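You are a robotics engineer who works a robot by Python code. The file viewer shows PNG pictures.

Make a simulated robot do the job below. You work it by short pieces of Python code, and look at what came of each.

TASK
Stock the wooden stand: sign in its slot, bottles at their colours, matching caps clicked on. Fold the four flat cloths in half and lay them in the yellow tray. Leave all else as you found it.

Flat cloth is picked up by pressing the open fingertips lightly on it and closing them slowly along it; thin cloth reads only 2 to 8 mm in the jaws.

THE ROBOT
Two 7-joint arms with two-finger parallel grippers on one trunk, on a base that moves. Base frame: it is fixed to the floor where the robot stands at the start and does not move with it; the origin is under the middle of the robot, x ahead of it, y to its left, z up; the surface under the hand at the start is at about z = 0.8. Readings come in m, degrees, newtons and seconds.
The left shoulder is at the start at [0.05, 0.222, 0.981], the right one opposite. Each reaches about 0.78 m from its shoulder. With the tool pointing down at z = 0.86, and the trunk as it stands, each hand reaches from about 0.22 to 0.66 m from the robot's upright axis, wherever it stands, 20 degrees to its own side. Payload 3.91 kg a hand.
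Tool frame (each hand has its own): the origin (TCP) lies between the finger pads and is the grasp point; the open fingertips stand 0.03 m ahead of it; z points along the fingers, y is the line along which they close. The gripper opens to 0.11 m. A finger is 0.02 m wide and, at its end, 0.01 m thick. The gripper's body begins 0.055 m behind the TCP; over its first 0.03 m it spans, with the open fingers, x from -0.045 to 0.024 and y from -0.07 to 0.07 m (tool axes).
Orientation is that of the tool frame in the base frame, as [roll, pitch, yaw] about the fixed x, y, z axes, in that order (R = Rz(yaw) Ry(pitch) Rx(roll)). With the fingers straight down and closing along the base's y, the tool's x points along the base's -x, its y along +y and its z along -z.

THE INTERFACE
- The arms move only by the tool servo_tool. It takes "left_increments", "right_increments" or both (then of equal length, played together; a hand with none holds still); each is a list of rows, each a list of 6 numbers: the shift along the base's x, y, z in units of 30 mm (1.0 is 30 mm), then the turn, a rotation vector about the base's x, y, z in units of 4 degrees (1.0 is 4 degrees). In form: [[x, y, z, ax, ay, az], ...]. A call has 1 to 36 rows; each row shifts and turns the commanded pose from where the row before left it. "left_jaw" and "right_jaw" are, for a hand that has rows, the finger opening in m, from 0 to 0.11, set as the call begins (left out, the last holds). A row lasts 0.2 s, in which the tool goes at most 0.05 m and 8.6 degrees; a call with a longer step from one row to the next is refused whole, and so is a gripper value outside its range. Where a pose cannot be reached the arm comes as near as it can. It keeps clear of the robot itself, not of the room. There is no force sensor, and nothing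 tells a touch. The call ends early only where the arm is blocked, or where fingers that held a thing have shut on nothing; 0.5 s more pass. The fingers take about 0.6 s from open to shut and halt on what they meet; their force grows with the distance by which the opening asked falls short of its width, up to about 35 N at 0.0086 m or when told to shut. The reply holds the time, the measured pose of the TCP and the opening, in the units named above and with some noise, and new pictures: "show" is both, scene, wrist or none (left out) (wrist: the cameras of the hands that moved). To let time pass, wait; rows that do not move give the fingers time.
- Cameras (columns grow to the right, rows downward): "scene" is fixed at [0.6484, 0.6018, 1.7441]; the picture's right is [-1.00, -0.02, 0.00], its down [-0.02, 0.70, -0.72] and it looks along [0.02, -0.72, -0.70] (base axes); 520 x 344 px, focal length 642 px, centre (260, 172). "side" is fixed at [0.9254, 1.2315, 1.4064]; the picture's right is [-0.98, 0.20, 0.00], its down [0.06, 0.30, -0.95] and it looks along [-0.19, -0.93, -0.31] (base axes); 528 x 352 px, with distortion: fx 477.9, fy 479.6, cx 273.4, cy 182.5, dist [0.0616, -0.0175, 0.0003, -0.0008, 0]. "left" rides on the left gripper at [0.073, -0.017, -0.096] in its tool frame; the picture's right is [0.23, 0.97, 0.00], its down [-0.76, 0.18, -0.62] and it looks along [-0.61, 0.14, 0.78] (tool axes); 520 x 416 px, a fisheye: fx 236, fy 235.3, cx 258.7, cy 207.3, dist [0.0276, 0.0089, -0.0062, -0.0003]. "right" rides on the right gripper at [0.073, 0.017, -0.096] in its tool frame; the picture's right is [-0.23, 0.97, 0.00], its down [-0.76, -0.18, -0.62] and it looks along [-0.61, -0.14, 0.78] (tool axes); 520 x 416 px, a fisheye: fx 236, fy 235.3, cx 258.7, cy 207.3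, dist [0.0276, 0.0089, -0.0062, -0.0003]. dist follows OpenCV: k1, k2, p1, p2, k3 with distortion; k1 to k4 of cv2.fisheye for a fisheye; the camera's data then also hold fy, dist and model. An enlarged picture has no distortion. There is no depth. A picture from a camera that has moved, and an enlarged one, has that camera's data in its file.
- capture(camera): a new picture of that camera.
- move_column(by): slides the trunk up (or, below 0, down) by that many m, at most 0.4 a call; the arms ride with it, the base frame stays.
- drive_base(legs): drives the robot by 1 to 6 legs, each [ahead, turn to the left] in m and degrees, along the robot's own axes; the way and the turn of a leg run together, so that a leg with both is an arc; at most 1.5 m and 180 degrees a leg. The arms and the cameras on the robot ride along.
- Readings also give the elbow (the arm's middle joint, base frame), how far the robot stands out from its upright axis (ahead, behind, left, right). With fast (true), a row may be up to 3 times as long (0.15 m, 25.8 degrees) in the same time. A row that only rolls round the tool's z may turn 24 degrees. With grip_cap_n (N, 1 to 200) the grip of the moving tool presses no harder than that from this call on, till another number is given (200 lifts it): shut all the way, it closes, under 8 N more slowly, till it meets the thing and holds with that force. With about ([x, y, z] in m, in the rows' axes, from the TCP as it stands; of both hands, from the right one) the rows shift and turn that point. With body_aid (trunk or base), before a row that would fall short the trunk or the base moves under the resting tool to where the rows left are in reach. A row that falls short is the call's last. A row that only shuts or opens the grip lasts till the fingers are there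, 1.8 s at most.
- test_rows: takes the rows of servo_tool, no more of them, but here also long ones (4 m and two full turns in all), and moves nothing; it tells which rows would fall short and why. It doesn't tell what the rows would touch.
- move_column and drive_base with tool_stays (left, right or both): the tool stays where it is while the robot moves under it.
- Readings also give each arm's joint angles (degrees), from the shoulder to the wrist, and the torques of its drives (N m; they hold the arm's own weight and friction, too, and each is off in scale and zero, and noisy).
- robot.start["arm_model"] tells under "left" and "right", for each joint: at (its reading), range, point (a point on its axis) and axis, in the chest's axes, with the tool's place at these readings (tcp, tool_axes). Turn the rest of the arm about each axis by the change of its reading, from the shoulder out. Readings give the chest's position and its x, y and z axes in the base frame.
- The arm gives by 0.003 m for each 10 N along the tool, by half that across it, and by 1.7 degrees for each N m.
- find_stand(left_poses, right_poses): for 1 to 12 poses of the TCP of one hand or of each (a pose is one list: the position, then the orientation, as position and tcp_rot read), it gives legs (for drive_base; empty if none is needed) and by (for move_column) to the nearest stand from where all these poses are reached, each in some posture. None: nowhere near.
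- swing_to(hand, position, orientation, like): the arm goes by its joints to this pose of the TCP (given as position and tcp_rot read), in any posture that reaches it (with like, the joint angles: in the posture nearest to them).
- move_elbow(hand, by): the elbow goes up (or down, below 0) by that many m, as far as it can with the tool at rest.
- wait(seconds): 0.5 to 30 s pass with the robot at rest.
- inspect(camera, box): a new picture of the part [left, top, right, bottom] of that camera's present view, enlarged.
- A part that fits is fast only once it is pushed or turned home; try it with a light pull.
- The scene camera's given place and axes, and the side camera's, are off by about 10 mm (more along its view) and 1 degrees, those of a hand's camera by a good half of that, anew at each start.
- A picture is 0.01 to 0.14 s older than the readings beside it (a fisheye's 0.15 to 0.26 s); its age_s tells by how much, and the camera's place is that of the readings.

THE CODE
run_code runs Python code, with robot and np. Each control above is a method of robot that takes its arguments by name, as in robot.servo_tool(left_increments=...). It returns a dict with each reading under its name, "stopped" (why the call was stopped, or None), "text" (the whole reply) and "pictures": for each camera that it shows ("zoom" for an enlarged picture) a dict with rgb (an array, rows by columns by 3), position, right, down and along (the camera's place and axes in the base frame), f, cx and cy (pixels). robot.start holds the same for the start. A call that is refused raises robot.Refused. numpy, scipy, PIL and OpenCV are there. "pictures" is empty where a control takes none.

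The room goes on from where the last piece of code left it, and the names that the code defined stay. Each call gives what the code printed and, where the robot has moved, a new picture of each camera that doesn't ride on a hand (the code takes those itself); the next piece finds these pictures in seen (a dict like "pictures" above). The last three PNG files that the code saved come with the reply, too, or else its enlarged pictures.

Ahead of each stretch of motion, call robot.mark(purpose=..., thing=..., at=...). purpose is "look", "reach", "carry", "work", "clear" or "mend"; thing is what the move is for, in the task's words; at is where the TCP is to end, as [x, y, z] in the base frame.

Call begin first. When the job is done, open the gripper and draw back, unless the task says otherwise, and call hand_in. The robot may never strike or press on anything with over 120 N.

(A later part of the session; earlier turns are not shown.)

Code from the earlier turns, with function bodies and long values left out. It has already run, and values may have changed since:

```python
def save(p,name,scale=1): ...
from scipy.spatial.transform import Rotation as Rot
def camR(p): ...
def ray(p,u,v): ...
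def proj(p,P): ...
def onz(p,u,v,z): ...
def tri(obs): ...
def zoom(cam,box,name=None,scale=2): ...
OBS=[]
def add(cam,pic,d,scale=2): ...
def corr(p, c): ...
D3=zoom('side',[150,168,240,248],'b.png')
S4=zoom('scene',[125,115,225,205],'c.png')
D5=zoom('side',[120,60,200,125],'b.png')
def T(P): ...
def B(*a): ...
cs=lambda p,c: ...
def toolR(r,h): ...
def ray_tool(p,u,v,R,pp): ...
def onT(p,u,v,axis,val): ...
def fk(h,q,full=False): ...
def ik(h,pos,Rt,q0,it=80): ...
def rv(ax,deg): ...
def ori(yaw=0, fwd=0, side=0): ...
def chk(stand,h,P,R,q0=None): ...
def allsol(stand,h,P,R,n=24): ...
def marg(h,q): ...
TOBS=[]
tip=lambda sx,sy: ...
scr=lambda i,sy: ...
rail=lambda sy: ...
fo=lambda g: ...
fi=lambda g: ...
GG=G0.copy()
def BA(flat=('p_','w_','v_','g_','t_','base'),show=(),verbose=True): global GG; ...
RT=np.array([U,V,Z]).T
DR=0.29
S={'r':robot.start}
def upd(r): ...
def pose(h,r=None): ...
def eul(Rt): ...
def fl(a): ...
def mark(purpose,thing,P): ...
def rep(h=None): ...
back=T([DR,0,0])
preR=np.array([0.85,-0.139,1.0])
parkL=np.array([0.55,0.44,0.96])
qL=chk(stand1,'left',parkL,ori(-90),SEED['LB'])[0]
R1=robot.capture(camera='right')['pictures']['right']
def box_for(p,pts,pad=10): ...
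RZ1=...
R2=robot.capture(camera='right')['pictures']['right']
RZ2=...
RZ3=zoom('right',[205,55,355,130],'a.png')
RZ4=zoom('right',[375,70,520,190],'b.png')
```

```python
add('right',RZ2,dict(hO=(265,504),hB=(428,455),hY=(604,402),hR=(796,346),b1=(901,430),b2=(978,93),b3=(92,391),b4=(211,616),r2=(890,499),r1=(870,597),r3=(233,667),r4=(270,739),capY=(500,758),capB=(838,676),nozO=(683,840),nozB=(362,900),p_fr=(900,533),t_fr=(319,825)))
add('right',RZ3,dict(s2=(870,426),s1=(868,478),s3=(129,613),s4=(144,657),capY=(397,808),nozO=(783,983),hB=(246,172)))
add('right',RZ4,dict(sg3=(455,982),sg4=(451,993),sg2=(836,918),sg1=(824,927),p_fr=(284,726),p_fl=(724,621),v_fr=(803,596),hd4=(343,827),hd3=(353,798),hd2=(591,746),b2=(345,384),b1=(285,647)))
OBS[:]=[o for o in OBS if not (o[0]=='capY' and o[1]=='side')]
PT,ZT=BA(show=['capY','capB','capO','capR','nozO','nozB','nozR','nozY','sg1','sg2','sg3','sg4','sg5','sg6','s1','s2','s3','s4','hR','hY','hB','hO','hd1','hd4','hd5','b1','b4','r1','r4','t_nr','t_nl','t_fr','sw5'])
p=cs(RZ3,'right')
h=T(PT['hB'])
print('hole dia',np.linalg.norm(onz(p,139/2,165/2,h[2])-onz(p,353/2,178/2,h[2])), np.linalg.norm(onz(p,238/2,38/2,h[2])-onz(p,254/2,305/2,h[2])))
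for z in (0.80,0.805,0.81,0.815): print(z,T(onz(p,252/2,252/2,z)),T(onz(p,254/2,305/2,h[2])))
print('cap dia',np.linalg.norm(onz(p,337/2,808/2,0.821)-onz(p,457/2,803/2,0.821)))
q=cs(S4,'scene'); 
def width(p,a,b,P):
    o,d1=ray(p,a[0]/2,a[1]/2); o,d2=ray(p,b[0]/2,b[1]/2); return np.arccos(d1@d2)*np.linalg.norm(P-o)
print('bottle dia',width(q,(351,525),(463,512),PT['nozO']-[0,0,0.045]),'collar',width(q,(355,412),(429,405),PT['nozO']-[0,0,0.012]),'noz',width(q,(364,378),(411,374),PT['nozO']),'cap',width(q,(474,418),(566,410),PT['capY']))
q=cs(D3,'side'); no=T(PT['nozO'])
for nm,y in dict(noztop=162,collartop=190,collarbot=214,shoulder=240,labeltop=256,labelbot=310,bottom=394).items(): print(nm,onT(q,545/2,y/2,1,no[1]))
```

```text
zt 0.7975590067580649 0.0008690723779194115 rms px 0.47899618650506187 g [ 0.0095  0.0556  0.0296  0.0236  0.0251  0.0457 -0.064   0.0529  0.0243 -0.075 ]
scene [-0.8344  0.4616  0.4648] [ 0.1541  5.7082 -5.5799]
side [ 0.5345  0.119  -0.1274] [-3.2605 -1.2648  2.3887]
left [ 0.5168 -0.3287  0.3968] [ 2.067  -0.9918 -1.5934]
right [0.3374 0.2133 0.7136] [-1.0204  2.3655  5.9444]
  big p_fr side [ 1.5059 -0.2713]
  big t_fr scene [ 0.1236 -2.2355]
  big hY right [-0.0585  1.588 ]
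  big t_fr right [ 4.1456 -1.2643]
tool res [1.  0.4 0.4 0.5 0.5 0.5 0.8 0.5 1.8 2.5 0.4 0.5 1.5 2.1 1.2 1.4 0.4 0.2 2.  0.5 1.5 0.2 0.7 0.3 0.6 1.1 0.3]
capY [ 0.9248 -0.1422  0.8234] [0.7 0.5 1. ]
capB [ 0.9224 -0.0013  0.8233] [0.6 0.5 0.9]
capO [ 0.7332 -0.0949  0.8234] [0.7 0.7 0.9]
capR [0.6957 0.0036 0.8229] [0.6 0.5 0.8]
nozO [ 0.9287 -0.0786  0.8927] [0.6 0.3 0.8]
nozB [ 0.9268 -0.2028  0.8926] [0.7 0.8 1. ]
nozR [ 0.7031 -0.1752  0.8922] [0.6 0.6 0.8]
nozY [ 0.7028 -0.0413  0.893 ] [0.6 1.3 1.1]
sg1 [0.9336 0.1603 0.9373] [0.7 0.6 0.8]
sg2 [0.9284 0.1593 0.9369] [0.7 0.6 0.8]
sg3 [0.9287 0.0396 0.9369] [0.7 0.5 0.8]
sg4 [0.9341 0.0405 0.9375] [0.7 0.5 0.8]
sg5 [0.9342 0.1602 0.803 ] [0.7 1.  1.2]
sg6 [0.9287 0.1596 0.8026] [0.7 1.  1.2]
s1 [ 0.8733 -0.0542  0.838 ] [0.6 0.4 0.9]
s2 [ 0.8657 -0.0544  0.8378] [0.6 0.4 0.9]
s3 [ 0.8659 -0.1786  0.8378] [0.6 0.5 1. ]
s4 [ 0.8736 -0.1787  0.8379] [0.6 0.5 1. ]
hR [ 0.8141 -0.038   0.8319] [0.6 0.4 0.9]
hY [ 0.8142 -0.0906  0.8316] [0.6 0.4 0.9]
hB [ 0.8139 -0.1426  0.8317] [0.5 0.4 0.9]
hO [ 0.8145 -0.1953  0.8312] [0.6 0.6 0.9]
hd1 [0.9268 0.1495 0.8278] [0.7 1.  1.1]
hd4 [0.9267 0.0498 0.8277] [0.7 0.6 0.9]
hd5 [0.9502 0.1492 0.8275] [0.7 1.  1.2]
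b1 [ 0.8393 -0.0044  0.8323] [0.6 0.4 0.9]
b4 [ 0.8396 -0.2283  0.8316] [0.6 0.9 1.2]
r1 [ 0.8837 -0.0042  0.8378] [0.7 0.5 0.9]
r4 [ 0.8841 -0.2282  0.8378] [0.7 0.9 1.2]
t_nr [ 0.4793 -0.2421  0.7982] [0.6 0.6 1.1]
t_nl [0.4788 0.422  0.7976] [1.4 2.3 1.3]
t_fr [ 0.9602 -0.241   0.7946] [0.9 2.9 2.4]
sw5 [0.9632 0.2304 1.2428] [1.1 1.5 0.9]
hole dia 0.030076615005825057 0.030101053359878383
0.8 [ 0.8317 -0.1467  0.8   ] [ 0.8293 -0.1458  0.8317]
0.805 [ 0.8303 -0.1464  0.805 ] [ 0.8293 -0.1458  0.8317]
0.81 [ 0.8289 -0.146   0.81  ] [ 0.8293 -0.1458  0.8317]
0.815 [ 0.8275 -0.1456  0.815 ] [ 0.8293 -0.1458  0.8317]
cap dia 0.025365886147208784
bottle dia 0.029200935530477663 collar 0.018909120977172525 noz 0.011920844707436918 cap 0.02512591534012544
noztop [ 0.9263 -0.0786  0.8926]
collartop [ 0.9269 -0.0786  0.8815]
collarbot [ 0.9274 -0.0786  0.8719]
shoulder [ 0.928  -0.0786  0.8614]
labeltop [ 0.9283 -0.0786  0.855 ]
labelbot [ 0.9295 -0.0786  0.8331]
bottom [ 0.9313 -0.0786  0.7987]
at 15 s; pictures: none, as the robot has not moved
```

```python
from scipy.spatial.transform import Slerp
def plan(p0,R0,wps,v=0.04,vend=0.008,acc=0.012,rot=7.0,vs=None):
    """wps: list of (P,R or None[,blend]); v, vend in m per row. returns list of (P,R) per row"""
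    Ps=[np.array(p0,float)]; Rs=[R0]; bl=[0]
    for w in wps:
        Ps.append(np.array(w[0],float)); Rs.append(Rs[-1] if len(w)<2 or w[1] is None else w[1]); bl.append(w[2] if len(w)>2 else 0.03)
    n=len(Ps)-1; L=[max(np.linalg.norm(Ps[i+1]-Ps[i]),1e-6) for i in range(n)]
    lin=lambda s:(lambda i:Ps[i]+(Ps[i+1]-Ps[i])*(s-i))(min(int(s),n-1))
    ss=np.linspace(0,n,200*n+1); X=np.array([lin(s) for s in ss])
    for i in range(1,n):
        a=min(bl[i]/L[i-1],0.5); b=min(bl[i]/L[i],0.5)
        if a<=0: continue
        m=(ss>=i-a)&(ss<=i+b); t=np.where(ss[m]<i,0.5-0.5*(i-ss[m])/a,0.5+0.5*(ss[m]-i)/b)[:,None]
        X[m]=(1-t)**2*lin(i-a)+2*t*(1-t)*Ps[i]+t**2*lin(i+b)
    sl=Slerp(np.arange(n+1),Rot.from_matrix(np.array(Rs))); RR=sl(ss)
    dl=np.linalg.norm(np.diff(X,axis=0),axis=1); da=np.degrees((RR[1:]*RR[:-1].inv()).magnitude())
    d=np.maximum(dl,da/rot*v)+1e-9; c=np.r_[0,np.cumsum(d)]
    vv=np.minimum(v,np.minimum(np.sqrt((vs or vend)**2+2*acc*c),np.sqrt(vend**2+2*acc*0.5*(c[-1]-c))))
    tt=np.r_[0,np.cumsum(d/((vv[1:]+vv[:-1])/2))]; N=max(1,int(np.ceil(tt[-1])))
    sq=np.interp(np.arange(1,N+1)*tt[-1]/N,tt,ss)
    return [(np.array([np.interp(s,ss,X[:,k]) for k in range(3)]),sl(min(s,n)).as_matrix()) for s in sq]
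def rows(p0,R0,seq):
    out=[]
    for P,R in seq:
        out.append(fl(RT@(P-p0)/0.03)+fl(RT@np.degrees(Rot.from_matrix(R@R0.T).as_rotvec())/4)); p0,R0=P,R
    return out
def go(h,wps,jaw=None,cap=None,test=False,hold=0,pre=0,**kw):
    p0,R0=pose(h); seq=[(p0,R0)]*pre+plan(p0,R0,wps,**kw); seq+= [seq[-1]]*hold; rw=rows(p0,R0,seq)
    if test: print(len(rw),robot.test_rows(**{h+'_increments':rw[:36]})['text']); return
    for i in range(0,len(rw),36):
        a={h+'_increments':rw[i:i+36]}
        if jaw is not None: a[h+'_jaw']=jaw
        if cap is not None: a['grip_cap_n']=cap
        r=upd(robot.servo_tool(**a))
        if r['stopped']: break
    p,R=pose(h); print(h,len(rw),'rows; at',p,'err mm',np.round((p-seq[-1][0])*1000,1),'deg',np.round(np.degrees(Rot.from_matrix(R@seq[-1][1].T).as_rotvec()),2),'gap',r[h+'_finger_gap'])
    return r
def grip(h,jaw,cap=None,n=1):
    a={h+'_increments':[[0]*6]*n,h+'_jaw':jaw}
    if cap is not None: a['grip_cap_n']=cap
    r=upd(robot.servo_tool(**a)); print(h,'gap',r[h+'_finger_gap'],pose(h)[0]); return r
def tcp_for(tipP,R): return np.array(tipP,float)-0.03*R[:,2]
RC=ori(0,15)
cY=T(PT['capY']); gY=tcp_for([cY[0],cY[1],0.810],RC); print(gY)
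mark('reach','yellow cap',gY)
go('right',[(gY+[-0.02,0,0.10],RC),(gY+[-0.004,0,0.04],RC)],test=True)
r=go('right',[(gY+[-0.02,0,0.10],RC),(gY+[-0.004,0,0.04],RC)],jaw=0.04); print(r['text'])
R3=robot.capture(camera='right')['pictures']['right']
RZ5=zoom('right',[150,60,400,250],'a.png')
S6=zoom('scene',[125,95,235,205],'b.png')
```

```text
[ 0.917  -0.1422  0.839 ]
7 every row is in reach
right 7 rows; at [ 0.9138 -0.1421  0.879 ] err mm [0.8 0.1 0. ] deg [-0.   0.1  0.2] gap 0.04
t: 17.0
left_position: [0.6369, 0.2907, 0.9602]
left_tcp_rot: [180.0, 0.0, 75.4]
left_finger_gap: 0.11
left_joint angles: [108.7, 72.1, -96.8, 122.5, 100.8, -96.2, -53.9]
left_joint torques: [8.91, -2.76, 6.77, -0.57, 0.0, 0.0, -0.01]
left_elbow: [0.441, 0.499, 1.115]
right_position: [0.8504, -0.3634, 0.879]
right_tcp_rot: [180.0, 14.9, 165.9]
right_finger_gap: 0.04
right_joint angles: [90.5, 52.7, -94.6, 76.2, 81.9, -74.2, 39.1]
right_joint torques: [13.07, 0.87, 5.97, -0.79, -0.19, 0.17, -0.13]
right_elbow: [0.531, -0.447, 1.082]
right joints allow a turn about the tool's z of: [130.0, -210.0]
trunk travel left (down, up): [-0.323, 0.159]
robot x, y, heading: [0.2859, -0.0033, -0.1]
stands out: [0.6, 0.29, 0.56, 0.51]
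chest position: [0.2852, -0.0, 1.0821]
chest axes: [[1.0, 0.0, 0.0], [0.0, 1.0, 0.0], [0.0, 0.0, 1.0]]
at 17 s; pictures: scene, side, a.png, b.png
```

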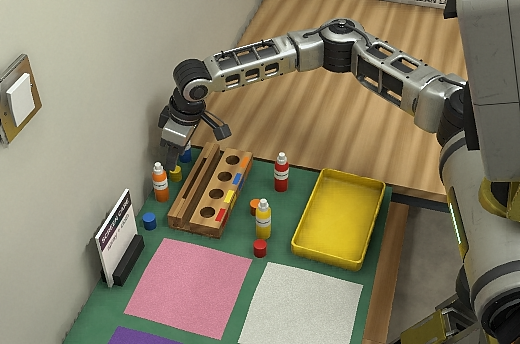

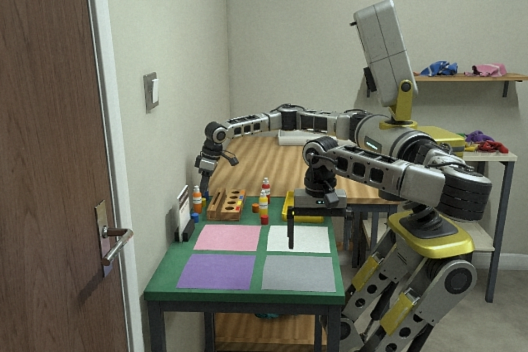

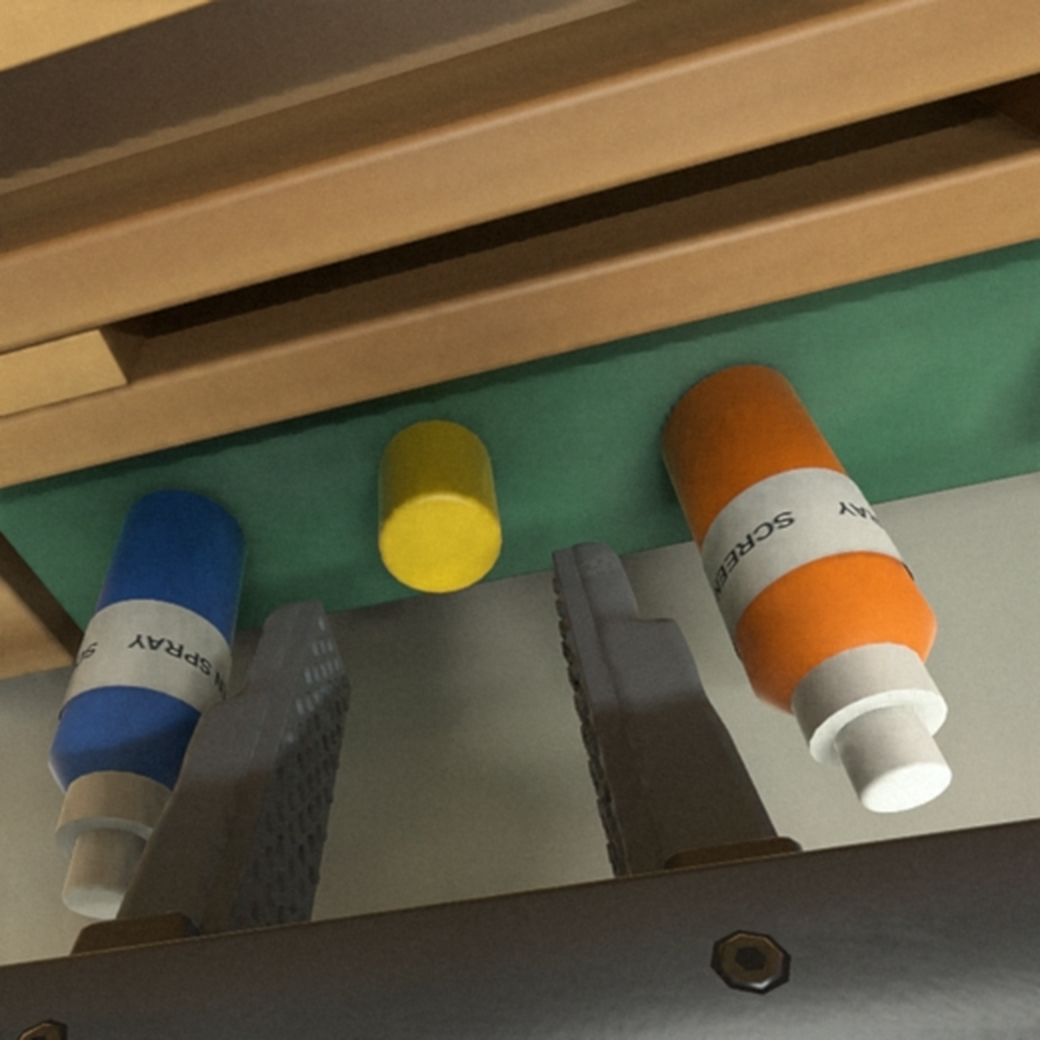

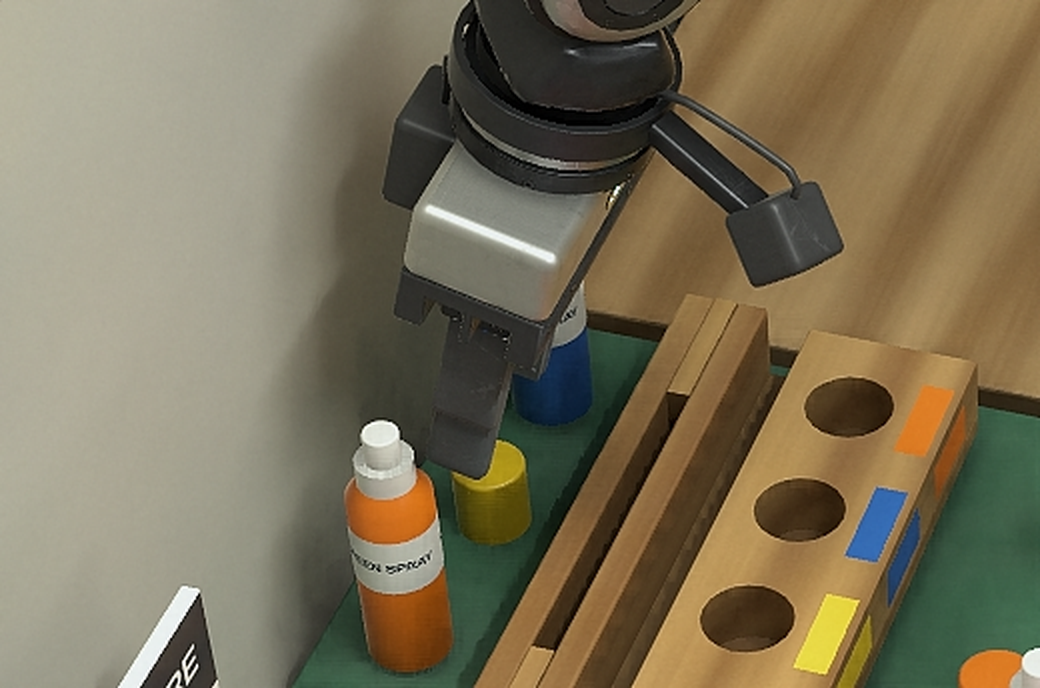

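```python
def cmp(cam,pic,d,scale=2):
    p=cs(pic,cam)
    for n,(x,y) in d.items():
        P=PT[n]; print(n,'px err',np.round(np.array([x,y])/scale-proj(p,P),1),'mm at its z',np.round(T(onz(p,x/scale,y/scale,P[2])-P)*1000,1))
d=dict(capY=(440,543),nozO=(906,788),s3=(101,331),s4=(128,385)); cmp('right',RZ5,d); add('right',RZ5,d)
OBS[:]=[o for o in OBS if o[0]!='t_fr']
r=S['r']; TOBS.append(('scene',S6,456/2,468/2,toolR(r,'right'),np.array(r['right_position']),lambda g:np.array([0,0.029,0.03]),2.0))
KEY=['capY','capB','capO','capR','nozO','nozB','nozR','nozY','sg2','sg3','s1','s2','s3','s4','hR','hY','hB','hO','sw5']
PT,ZT=BA(show=KEY)
```

```text
capY px err [-0.4  0.3] mm at its z [ 0.1 -0.2  0. ]
nozO px err [1.7 3.4] mm at its z [2.1 1.  0. ]
s3 px err [-2.2  1.4] mm at its z [ 0.2 -0.8  0. ]
s4 px err [-2.9  1.9] mm at its z [ 0.3 -1.1  0. ]
zt 0.7984250376559258 0.0007834237541218124 rms px 0.43696910656026705 g [ 0.0095  0.0557  0.0298  0.0236  0.0252  0.046  -0.0637  0.0532  0.0243 -0.0748]
scene [-0.7494  0.5244  0.4127] [ 1.5812  3.2693 -3.5143]
side [ 0.5523  0.117  -0.1907] [-3.3484 -2.2802  5.1165]
left [ 0.6165 -0.2245  0.3936] [ 2.2029 -1.369  -1.6755]
right [0.448  0.2601 0.6891] [-0.9095  1.9897  5.8796]
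  big p_fr side [ 1.4846 -0.249 ]
  big w_fr right [1.62   0.2304]
  big hB right [1.593  0.0042]
tool res [1.1 0.3 0.5 0.5 0.4 0.4 0.5 0.5 1.6 2.5 0.2 0.2 1.8 1.7 1.1 1.2 0.4 0.1 2.1 0.4 0.7 0.2 0.9 0.5 0.7 0.7 0.5 0.2]
capY [ 0.9244 -0.1423  0.8241] [0.6 0.4 0.9]
capB [ 0.9222 -0.0018  0.8242] [0.6 0.5 0.8]
capO [ 0.7333 -0.0953  0.8241] [0.6 0.7 0.9]
capR [0.6958 0.0031 0.8235] [0.6 0.5 0.8]
nozO [ 0.9282 -0.0788  0.8937] [0.6 0.3 0.7]
nozB [ 0.9263 -0.2026  0.8934] [0.6 0.8 0.9]
nozR [ 0.7031 -0.1754  0.8926] [0.5 0.6 0.8]
nozY [ 0.7029 -0.0419  0.8935] [0.5 1.2 1.1]
sg2 [0.9282 0.1581 0.9375] [0.7 0.6 0.7]
sg3 [0.9284 0.0388 0.9375] [0.6 0.5 0.7]
s1 [ 0.8731 -0.0545  0.8388] [0.5 0.3 0.8]
s2 [ 0.8655 -0.0547  0.8386] [0.5 0.3 0.8]
s3 [ 0.8656 -0.1787  0.8387] [0.5 0.5 0.9]
s4 [ 0.8734 -0.1789  0.8388] [0.5 0.5 0.9]
hR [ 0.814  -0.0384  0.8326] [0.5 0.4 0.8]
hY [ 0.8141 -0.0908  0.8323] [0.5 0.4 0.8]
hB [ 0.8138 -0.1425  0.8325] [0.5 0.4 0.8]
hO [ 0.8144 -0.1952  0.8319] [0.5 0.6 0.9]
sw5 [0.9629 0.2283 1.243 ] [1.  1.4 0.8]
at 17 s; pictures: none, as the robot has not moved
```

```python
cY=T(PT['capY']); gY=tcp_for([cY[0],cY[1],0.8115],RC)
go('right',[(gY,RC)],v=0.02,vend=0.005)
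grip('right',0.0,cap=12)
RZ6=zoom('right',[190,110,350,250],'a.png')
S7=zoom('scene',[135,110,225,200],'b.png')
```

```text
right 4 rows; at [ 0.9163 -0.1423  0.8404] err mm [-0.3  0.  -0.1] deg [ 0.   0.1 -0.3] gap 0.04
right gap 0.0245 [ 0.9163 -0.1423  0.8404]
at 20 s; pictures: scene, side, a.png, b.png
```

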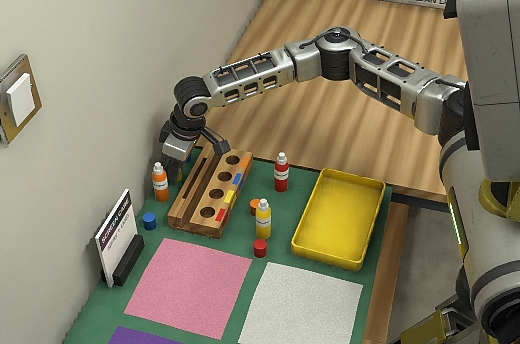

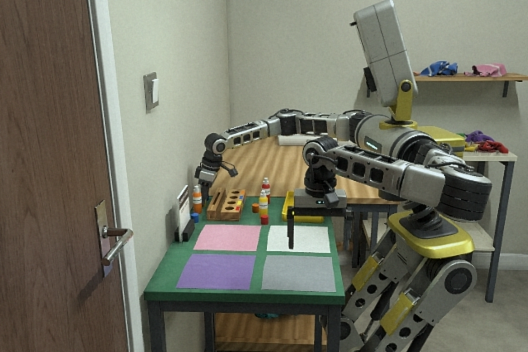

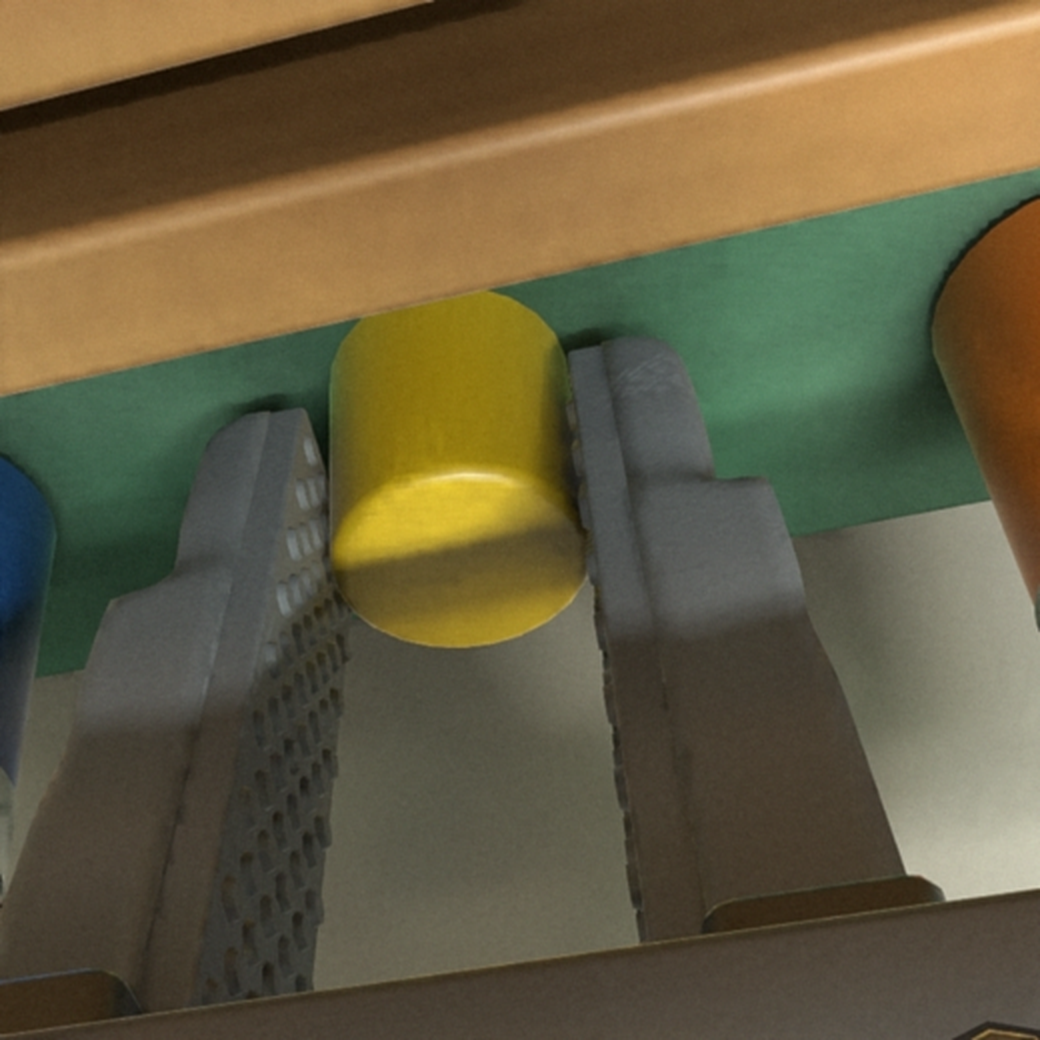

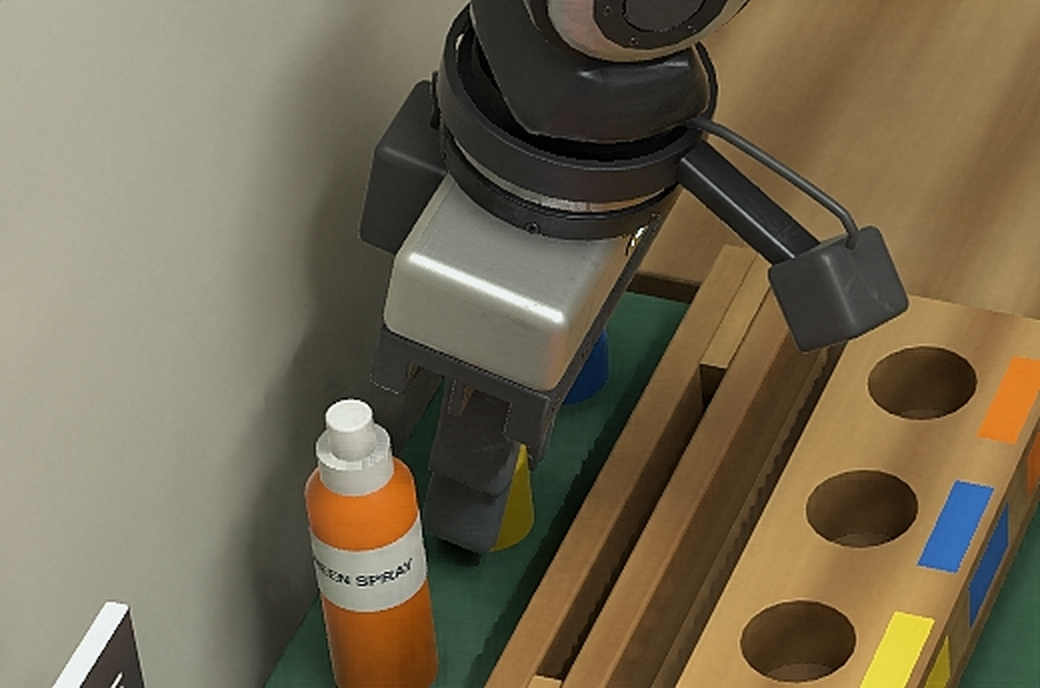

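```python
g0=pose('right')[0]
parkY=np.array([0.678,-0.116]); gP=np.array([parkY[0]+g0[0]-cY[0],parkY[1],g0[2]+0.0003])
wp=[(g0+[-0.004,0,0.075],RC,0.03),([0.80,-0.113,g0[2]+0.08],RC,0.05),(gP+[0,0,0.07],RC,0.04),(gP,RC)]
go('right',wp,test=True)
mark('carry','yellow cap',gP)
go('right',wp,vend=0.004)
RZ7=zoom('right',[120,60,420,260],'a.png')
```

```text
13 every row is in reach
right 14 rows; at [ 0.67   -0.116   0.8408] err mm [ 0.1 -0.   0.1] deg [ 0.  -0.3  0.2] gap 0.0243
at 23 s; pictures: scene, side, a.png
```

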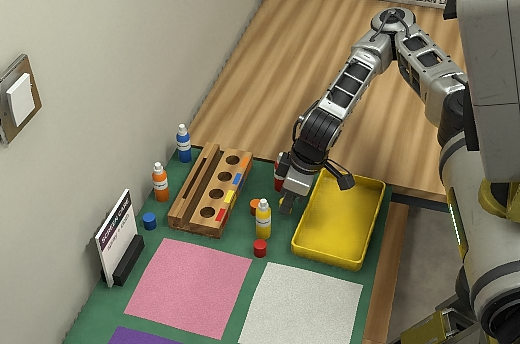

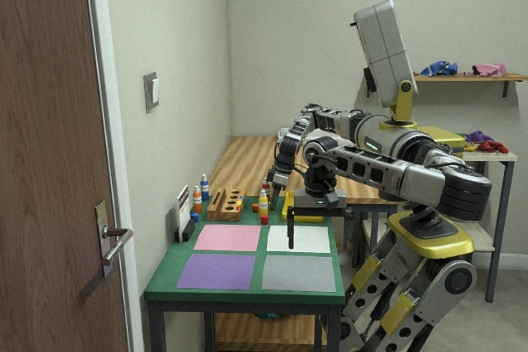

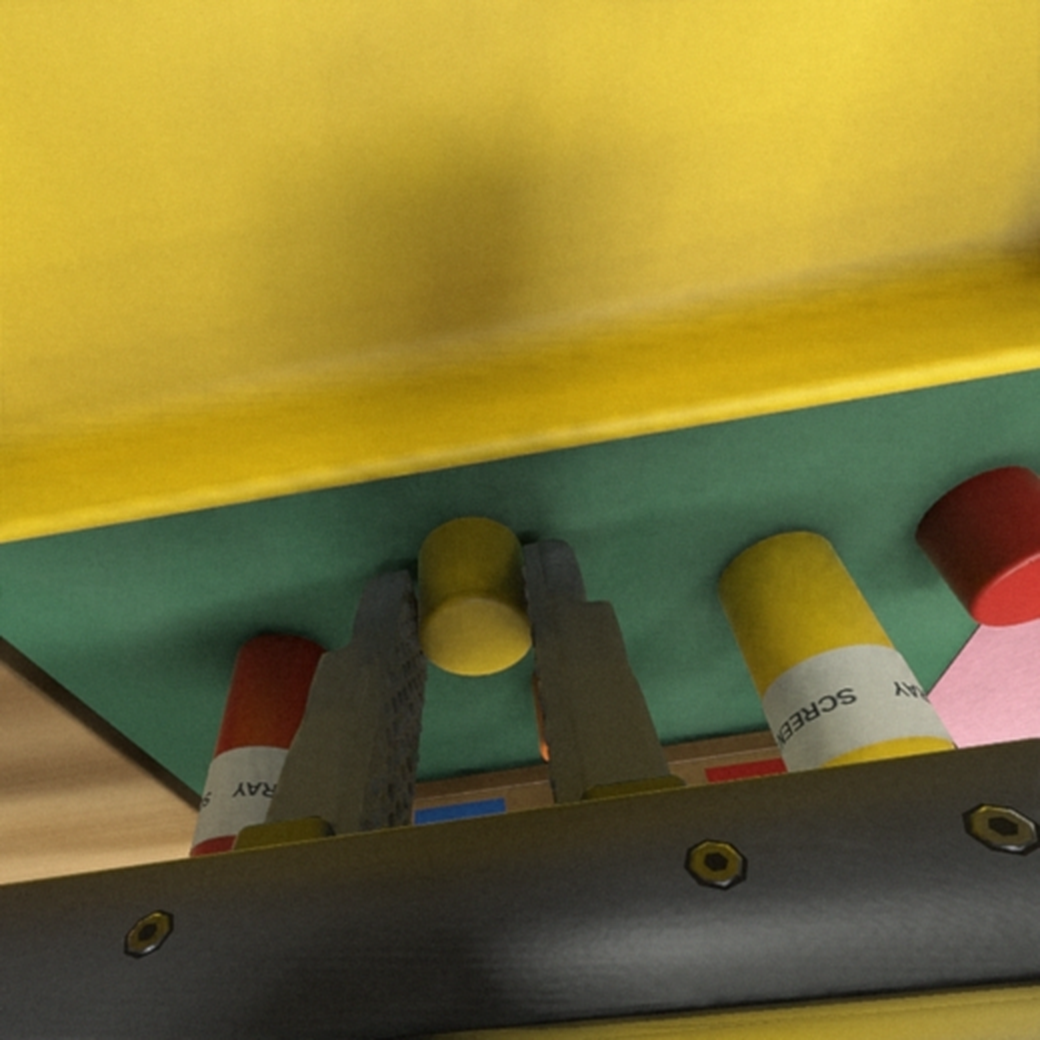

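```python
mark('clear','yellow cap',gP+[0,0,0.1])
grip('right',0.044)
RS=ori(90,6); zs=RS[:,2]
vS=0.0987
gS=tcp_for([0.9323-0.1095*np.tan(np.radians(6)),vS,0.9125],RS); preS=gS-0.055*zs
print(gS,preS,'body far edge',(gS-0.055*zs)[0]+0.053)
p0=pose('right')[0]
wp=[(p0+[0,0,0.12],RC,0.04),([0.84,0.07,1.01],RS,0.05),(preS,RS)]
go('right',wp,test=True)
mark('reach','sign',gS)
go('right',wp,vend=0.006); rep('right')
RZ8=zoom('right',[140,20,400,250],'a.png')
D8=zoom('side',[150,125,250,215],'b.png')
S8=zoom('scene',[40,110,190,260],'c.png')
```

```text
right gap 0.0442 [ 0.67   -0.116   0.8407]
[0.9177 0.0987 0.9423] [0.9119 0.0987 0.997 ] body far edge 0.9649061668606579
21 every row is in reach
right 22 rows; at [0.9122 0.0988 0.9971] err mm [0.3 0.1 0.1] deg [-0.  -0.   0.1] gap 0.0442
right [0.9122 0.0988 0.9971] z [ 0.105  0.    -0.995] y [-0.995 -0.002 -0.105] gap 0.0442 [100.7, 6.8, -90.1, 33.7, 91.0, -95.0, -48.9]
t 28.4 base [0.2859, -0.0033, -0.1] chest [0.2852, 0.0, 1.0816]
at 28 s; pictures: scene, side, a.png, b.png, c.png
```

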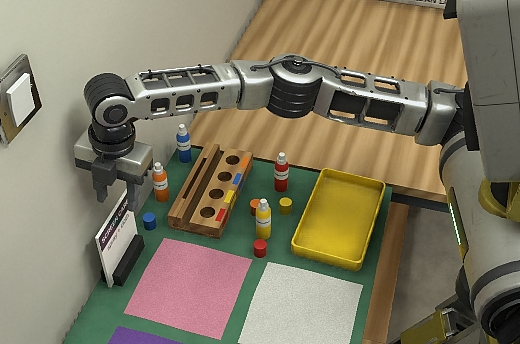

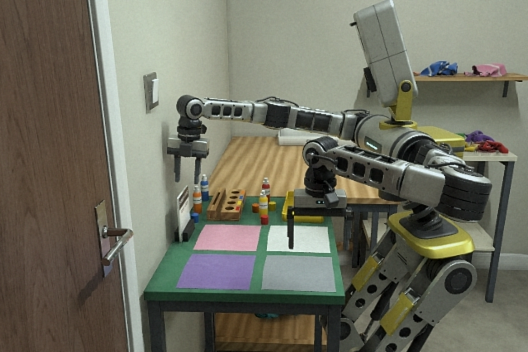

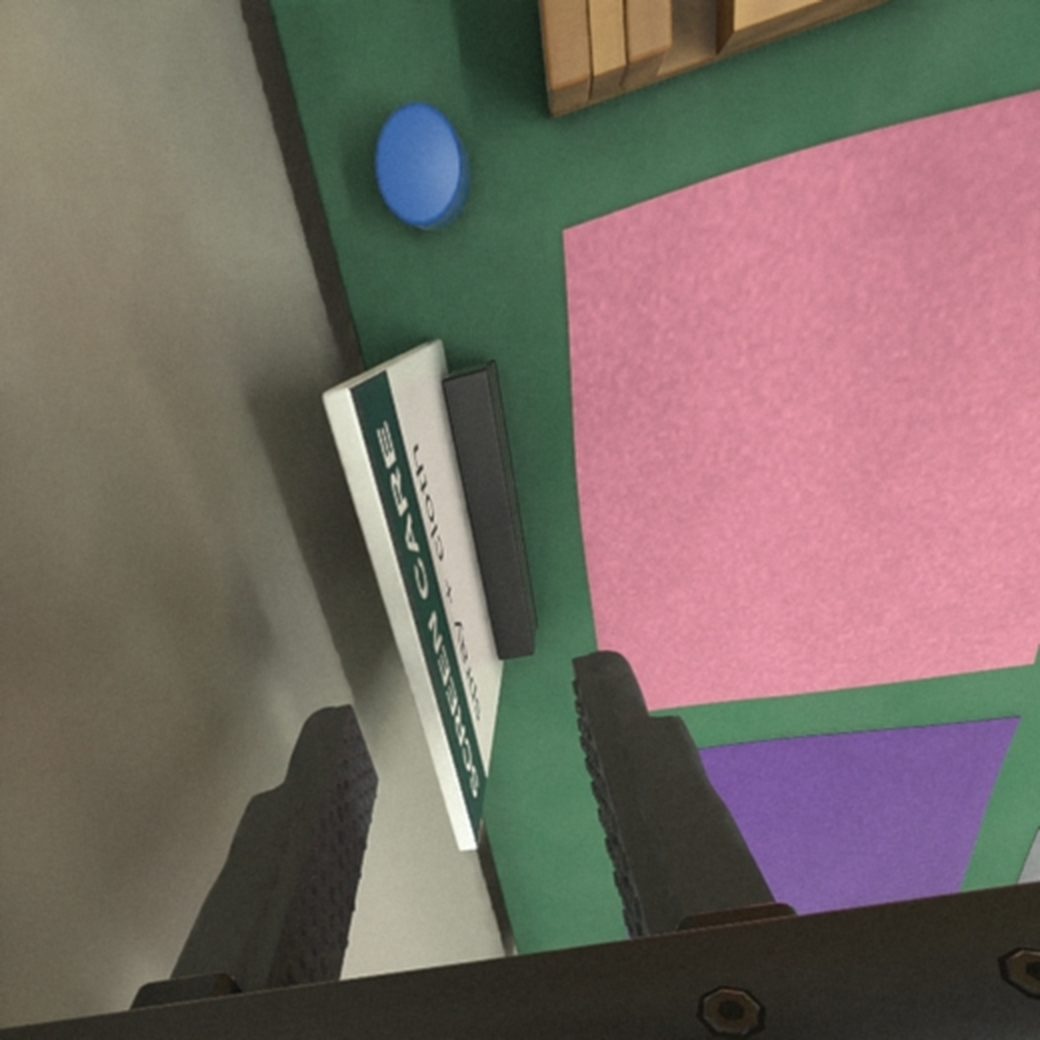

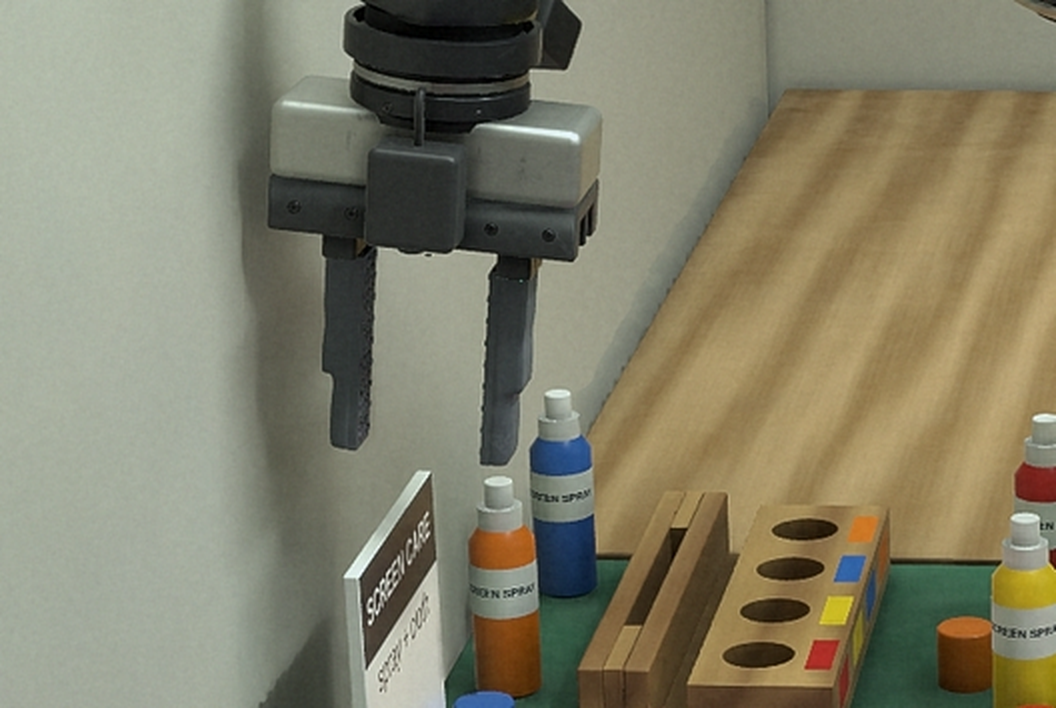

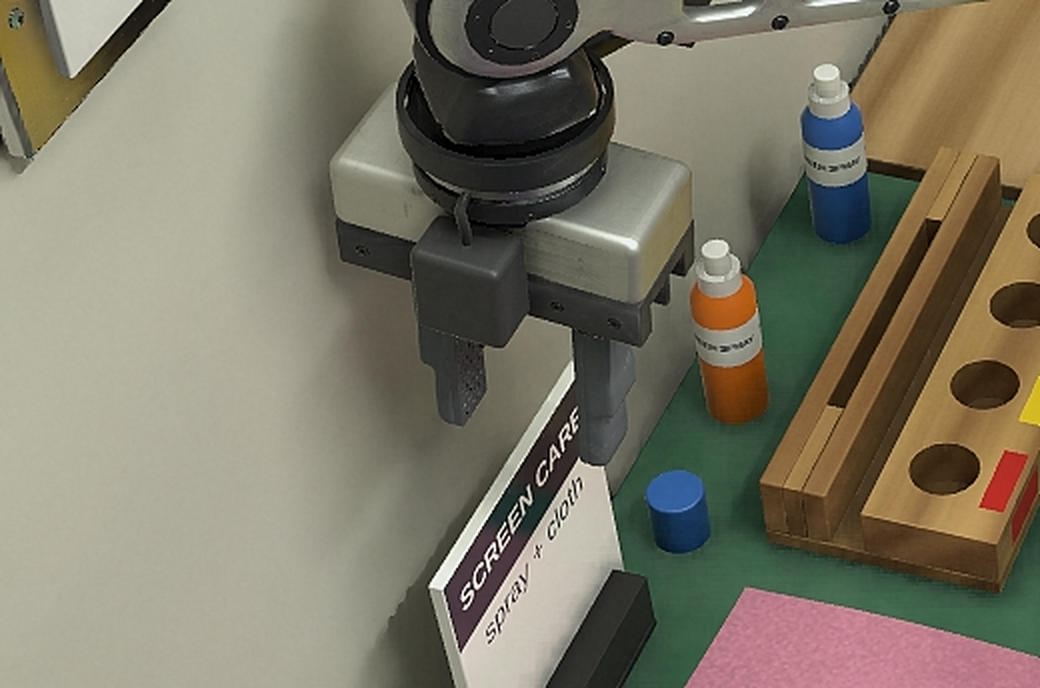

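```python
d=dict(sg4=(322,393),sg3=(350,388),sg1=(459,850),sg2=(478,849),capB=(419,164),p_fr=(563,230),p_nl=(1033,663),v_nr=(1020,716),r1=(549,90),hd4=(443,379)); cmp('right',RZ8,d)
d.pop('r1'); add('right',RZ8,d)
r=S['r']; R_,p_=toolR(r,'right'),np.array(r['right_position'])
bs=lambda i,sy:(lambda g:np.array([-g[3],sy*g[4+i],g[6]]))
for c,pic,x,y,fn in [('side',D8,293,207,bs(1,-1)),('side',D8,352,213,bs(0,-1)),('side',D8,491,229,bs(0,1)),('side',D8,549,236,bs(1,1)),('scene',S8,362,250,bs(1,-1)),('scene',S8,557,307,bs(0,1)),('scene',S8,614,324,bs(1,1))]:
    print(c,np.round(np.array([x,y])/2-proj(cs(pic,c),p_+R_@fn(GG)),1)); TOBS.append((c,pic,x/2,y/2,R_,p_,fn,1.2))
PT,ZT=BA(show=KEY+['sg1','sg4'])
print('wall',onT(cs(D5,'side'),359/2,350/2,1,T(PT['sw6'])[1]+0.0005))
print('body far edge now',onT(cs(D8,'side'),268/2,222/2,1,0.0988+0.024))
```

```text
sg4 px err [-4.  -1.9] mm at its z [ 1.3 -0.9  0. ]
sg3 px err [-2.4  2. ] mm at its z [1.1 0.4 0. ]
sg1 px err [-2.8  0.1] mm at its z [ 1.7 -0.1  0. ]
sg2 px err [-1.2  2.1] mm at its z [1.1 1.6 0. ]
capB px err [-1.7  2.7] mm at its z [1.2 0.8 0. ]
p_fr px err [-2.3  1.6] mm at its z [1.5 0.4 0. ]
p_nl px err [-2.6 -0.2] mm at its z [ 2.  -0.5  0. ]
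v_nr px err [-1.6 -1.7] mm at its z [ 1.8 -2.1  0. ]
r1 px err [-4.1  2.8] mm at its z [2.1 0.5 0. ]
hd4 px err [-2.3  1. ] mm at its z [1.6 0.2 0. ]
side [-1.2 -0.3]
side [-0.5 -0.5]
side [-0.9 -0.2]
side [-0.6  0.1]
scene [-1.2 -0.7]
scene [-0.9 -0.2]
scene [-1.1 -0. ]
zt 0.7981902443609201 0.0006990622147554296 rms px 0.4713384424923539 g [ 0.0095  0.0555  0.0296  0.0234  0.0252  0.0459 -0.0635  0.0531  0.0241 -0.0746]
scene [-0.6894  0.5946  0.3203] [ 2.7494  2.4619 -4.3022]
side [ 0.6055  0.1108 -0.2768] [-3.814  -3.206   4.1607]
left [ 0.6636 -0.2606  0.346 ] [ 2.128  -1.3429 -1.2713]
right [0.4157 0.2294 0.5954] [-0.8272  2.1022  6.2565]
  big hB right [ 1.6778 -0.1786]
  big sg4 right [-1.388  0.627]
  big s4 right [ 1.4347 -0.4642]
tool res [1.  0.9 0.6 0.2 1.  0.5 0.4 1.  2.  2.4 0.3 0.4 1.9 1.9 1.2 1.4 0.3 0.1 1.7 0.6 1.1 0.4 0.9 0.4 0.7 1.2 0.6 0.6 1.7 1.2 1.2 0.9 1.9 1.2 1.3]
capY [ 0.9249 -0.1421  0.8237] [0.4 0.3 0.8]
capB [ 0.9227 -0.001   0.8243] [0.3 0.3 0.7]
capO [ 0.7337 -0.0949  0.8236] [0.5 0.6 0.8]
capR [0.6963 0.0036 0.8232] [0.4 0.4 0.7]
nozO [ 0.9287 -0.0786  0.8936] [0.3 0.2 0.6]
nozB [ 0.9267 -0.2024  0.8932] [0.4 0.7 0.8]
nozR [ 0.7034 -0.1751  0.8922] [0.4 0.5 0.7]
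nozY [ 0.7032 -0.0416  0.8931] [0.4 1.2 1. ]
sg2 [0.9288 0.1586 0.9379] [0.3 0.3 0.6]
sg3 [0.929  0.0394 0.9376] [0.3 0.2 0.7]
s1 [ 0.8736 -0.0541  0.8386] [0.3 0.2 0.7]
s2 [ 0.866  -0.0543  0.8384] [0.3 0.2 0.7]
s3 [ 0.866  -0.1785  0.8383] [0.3 0.4 0.8]
s4 [ 0.8738 -0.1787  0.8384] [0.3 0.5 0.8]
hR [ 0.8144 -0.0379  0.8324] [0.3 0.3 0.7]
hY [ 0.8145 -0.0903  0.8321] [0.3 0.4 0.7]
hB [ 0.8142 -0.1421  0.8322] [0.3 0.3 0.7]
hO [ 0.8148 -0.1948  0.8315] [0.3 0.5 0.8]
sw5 [0.9632 0.2279 1.2434] [0.6 1.1 0.7]
sg1 [0.934  0.1593 0.9381] [0.3 0.3 0.6]
sg4 [0.9345 0.0393 0.938 ] [0.3 0.3 0.7]
wall [0.9728 0.2376 1.2457]
body far edge now [0.9618 0.1228 1.0602]
at 28 s; pictures: none, as the robot has not moved
```

```python
gS=gS+[0,0.0003,0]
go('right',[(gS,RS)],v=0.02,vend=0.005)
grip('right',0.0,cap=20); rep('right')
RZ9=zoom('right',[140,20,400,250],'a.png')
D9=zoom('side',[150,150,250,250],'b.png')
S9=zoom('scene',[50,160,190,300],'c.png')
```

```text
right 5 rows; at [0.917  0.0989 0.9422] err mm [-0.7 -0.1 -0.1] deg [-0.  -0.1  0. ] gap 0.0442
right gap 0.0063 [0.9224 0.0986 0.9426]
right [0.9224 0.0986 0.9426] z [ 0.108  0.001 -0.994] y [-0.994  0.005 -0.108] gap 0.0063 [95.2, 7.4, -90.0, 34.3, 88.3, -89.8, -48.5]
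t 31.8 base [0.2861, -0.0033, -0.1] chest [0.287, -0.0, 1.0816]
at 32 s; pictures: scene, side, a.png, b.png, c.png
```

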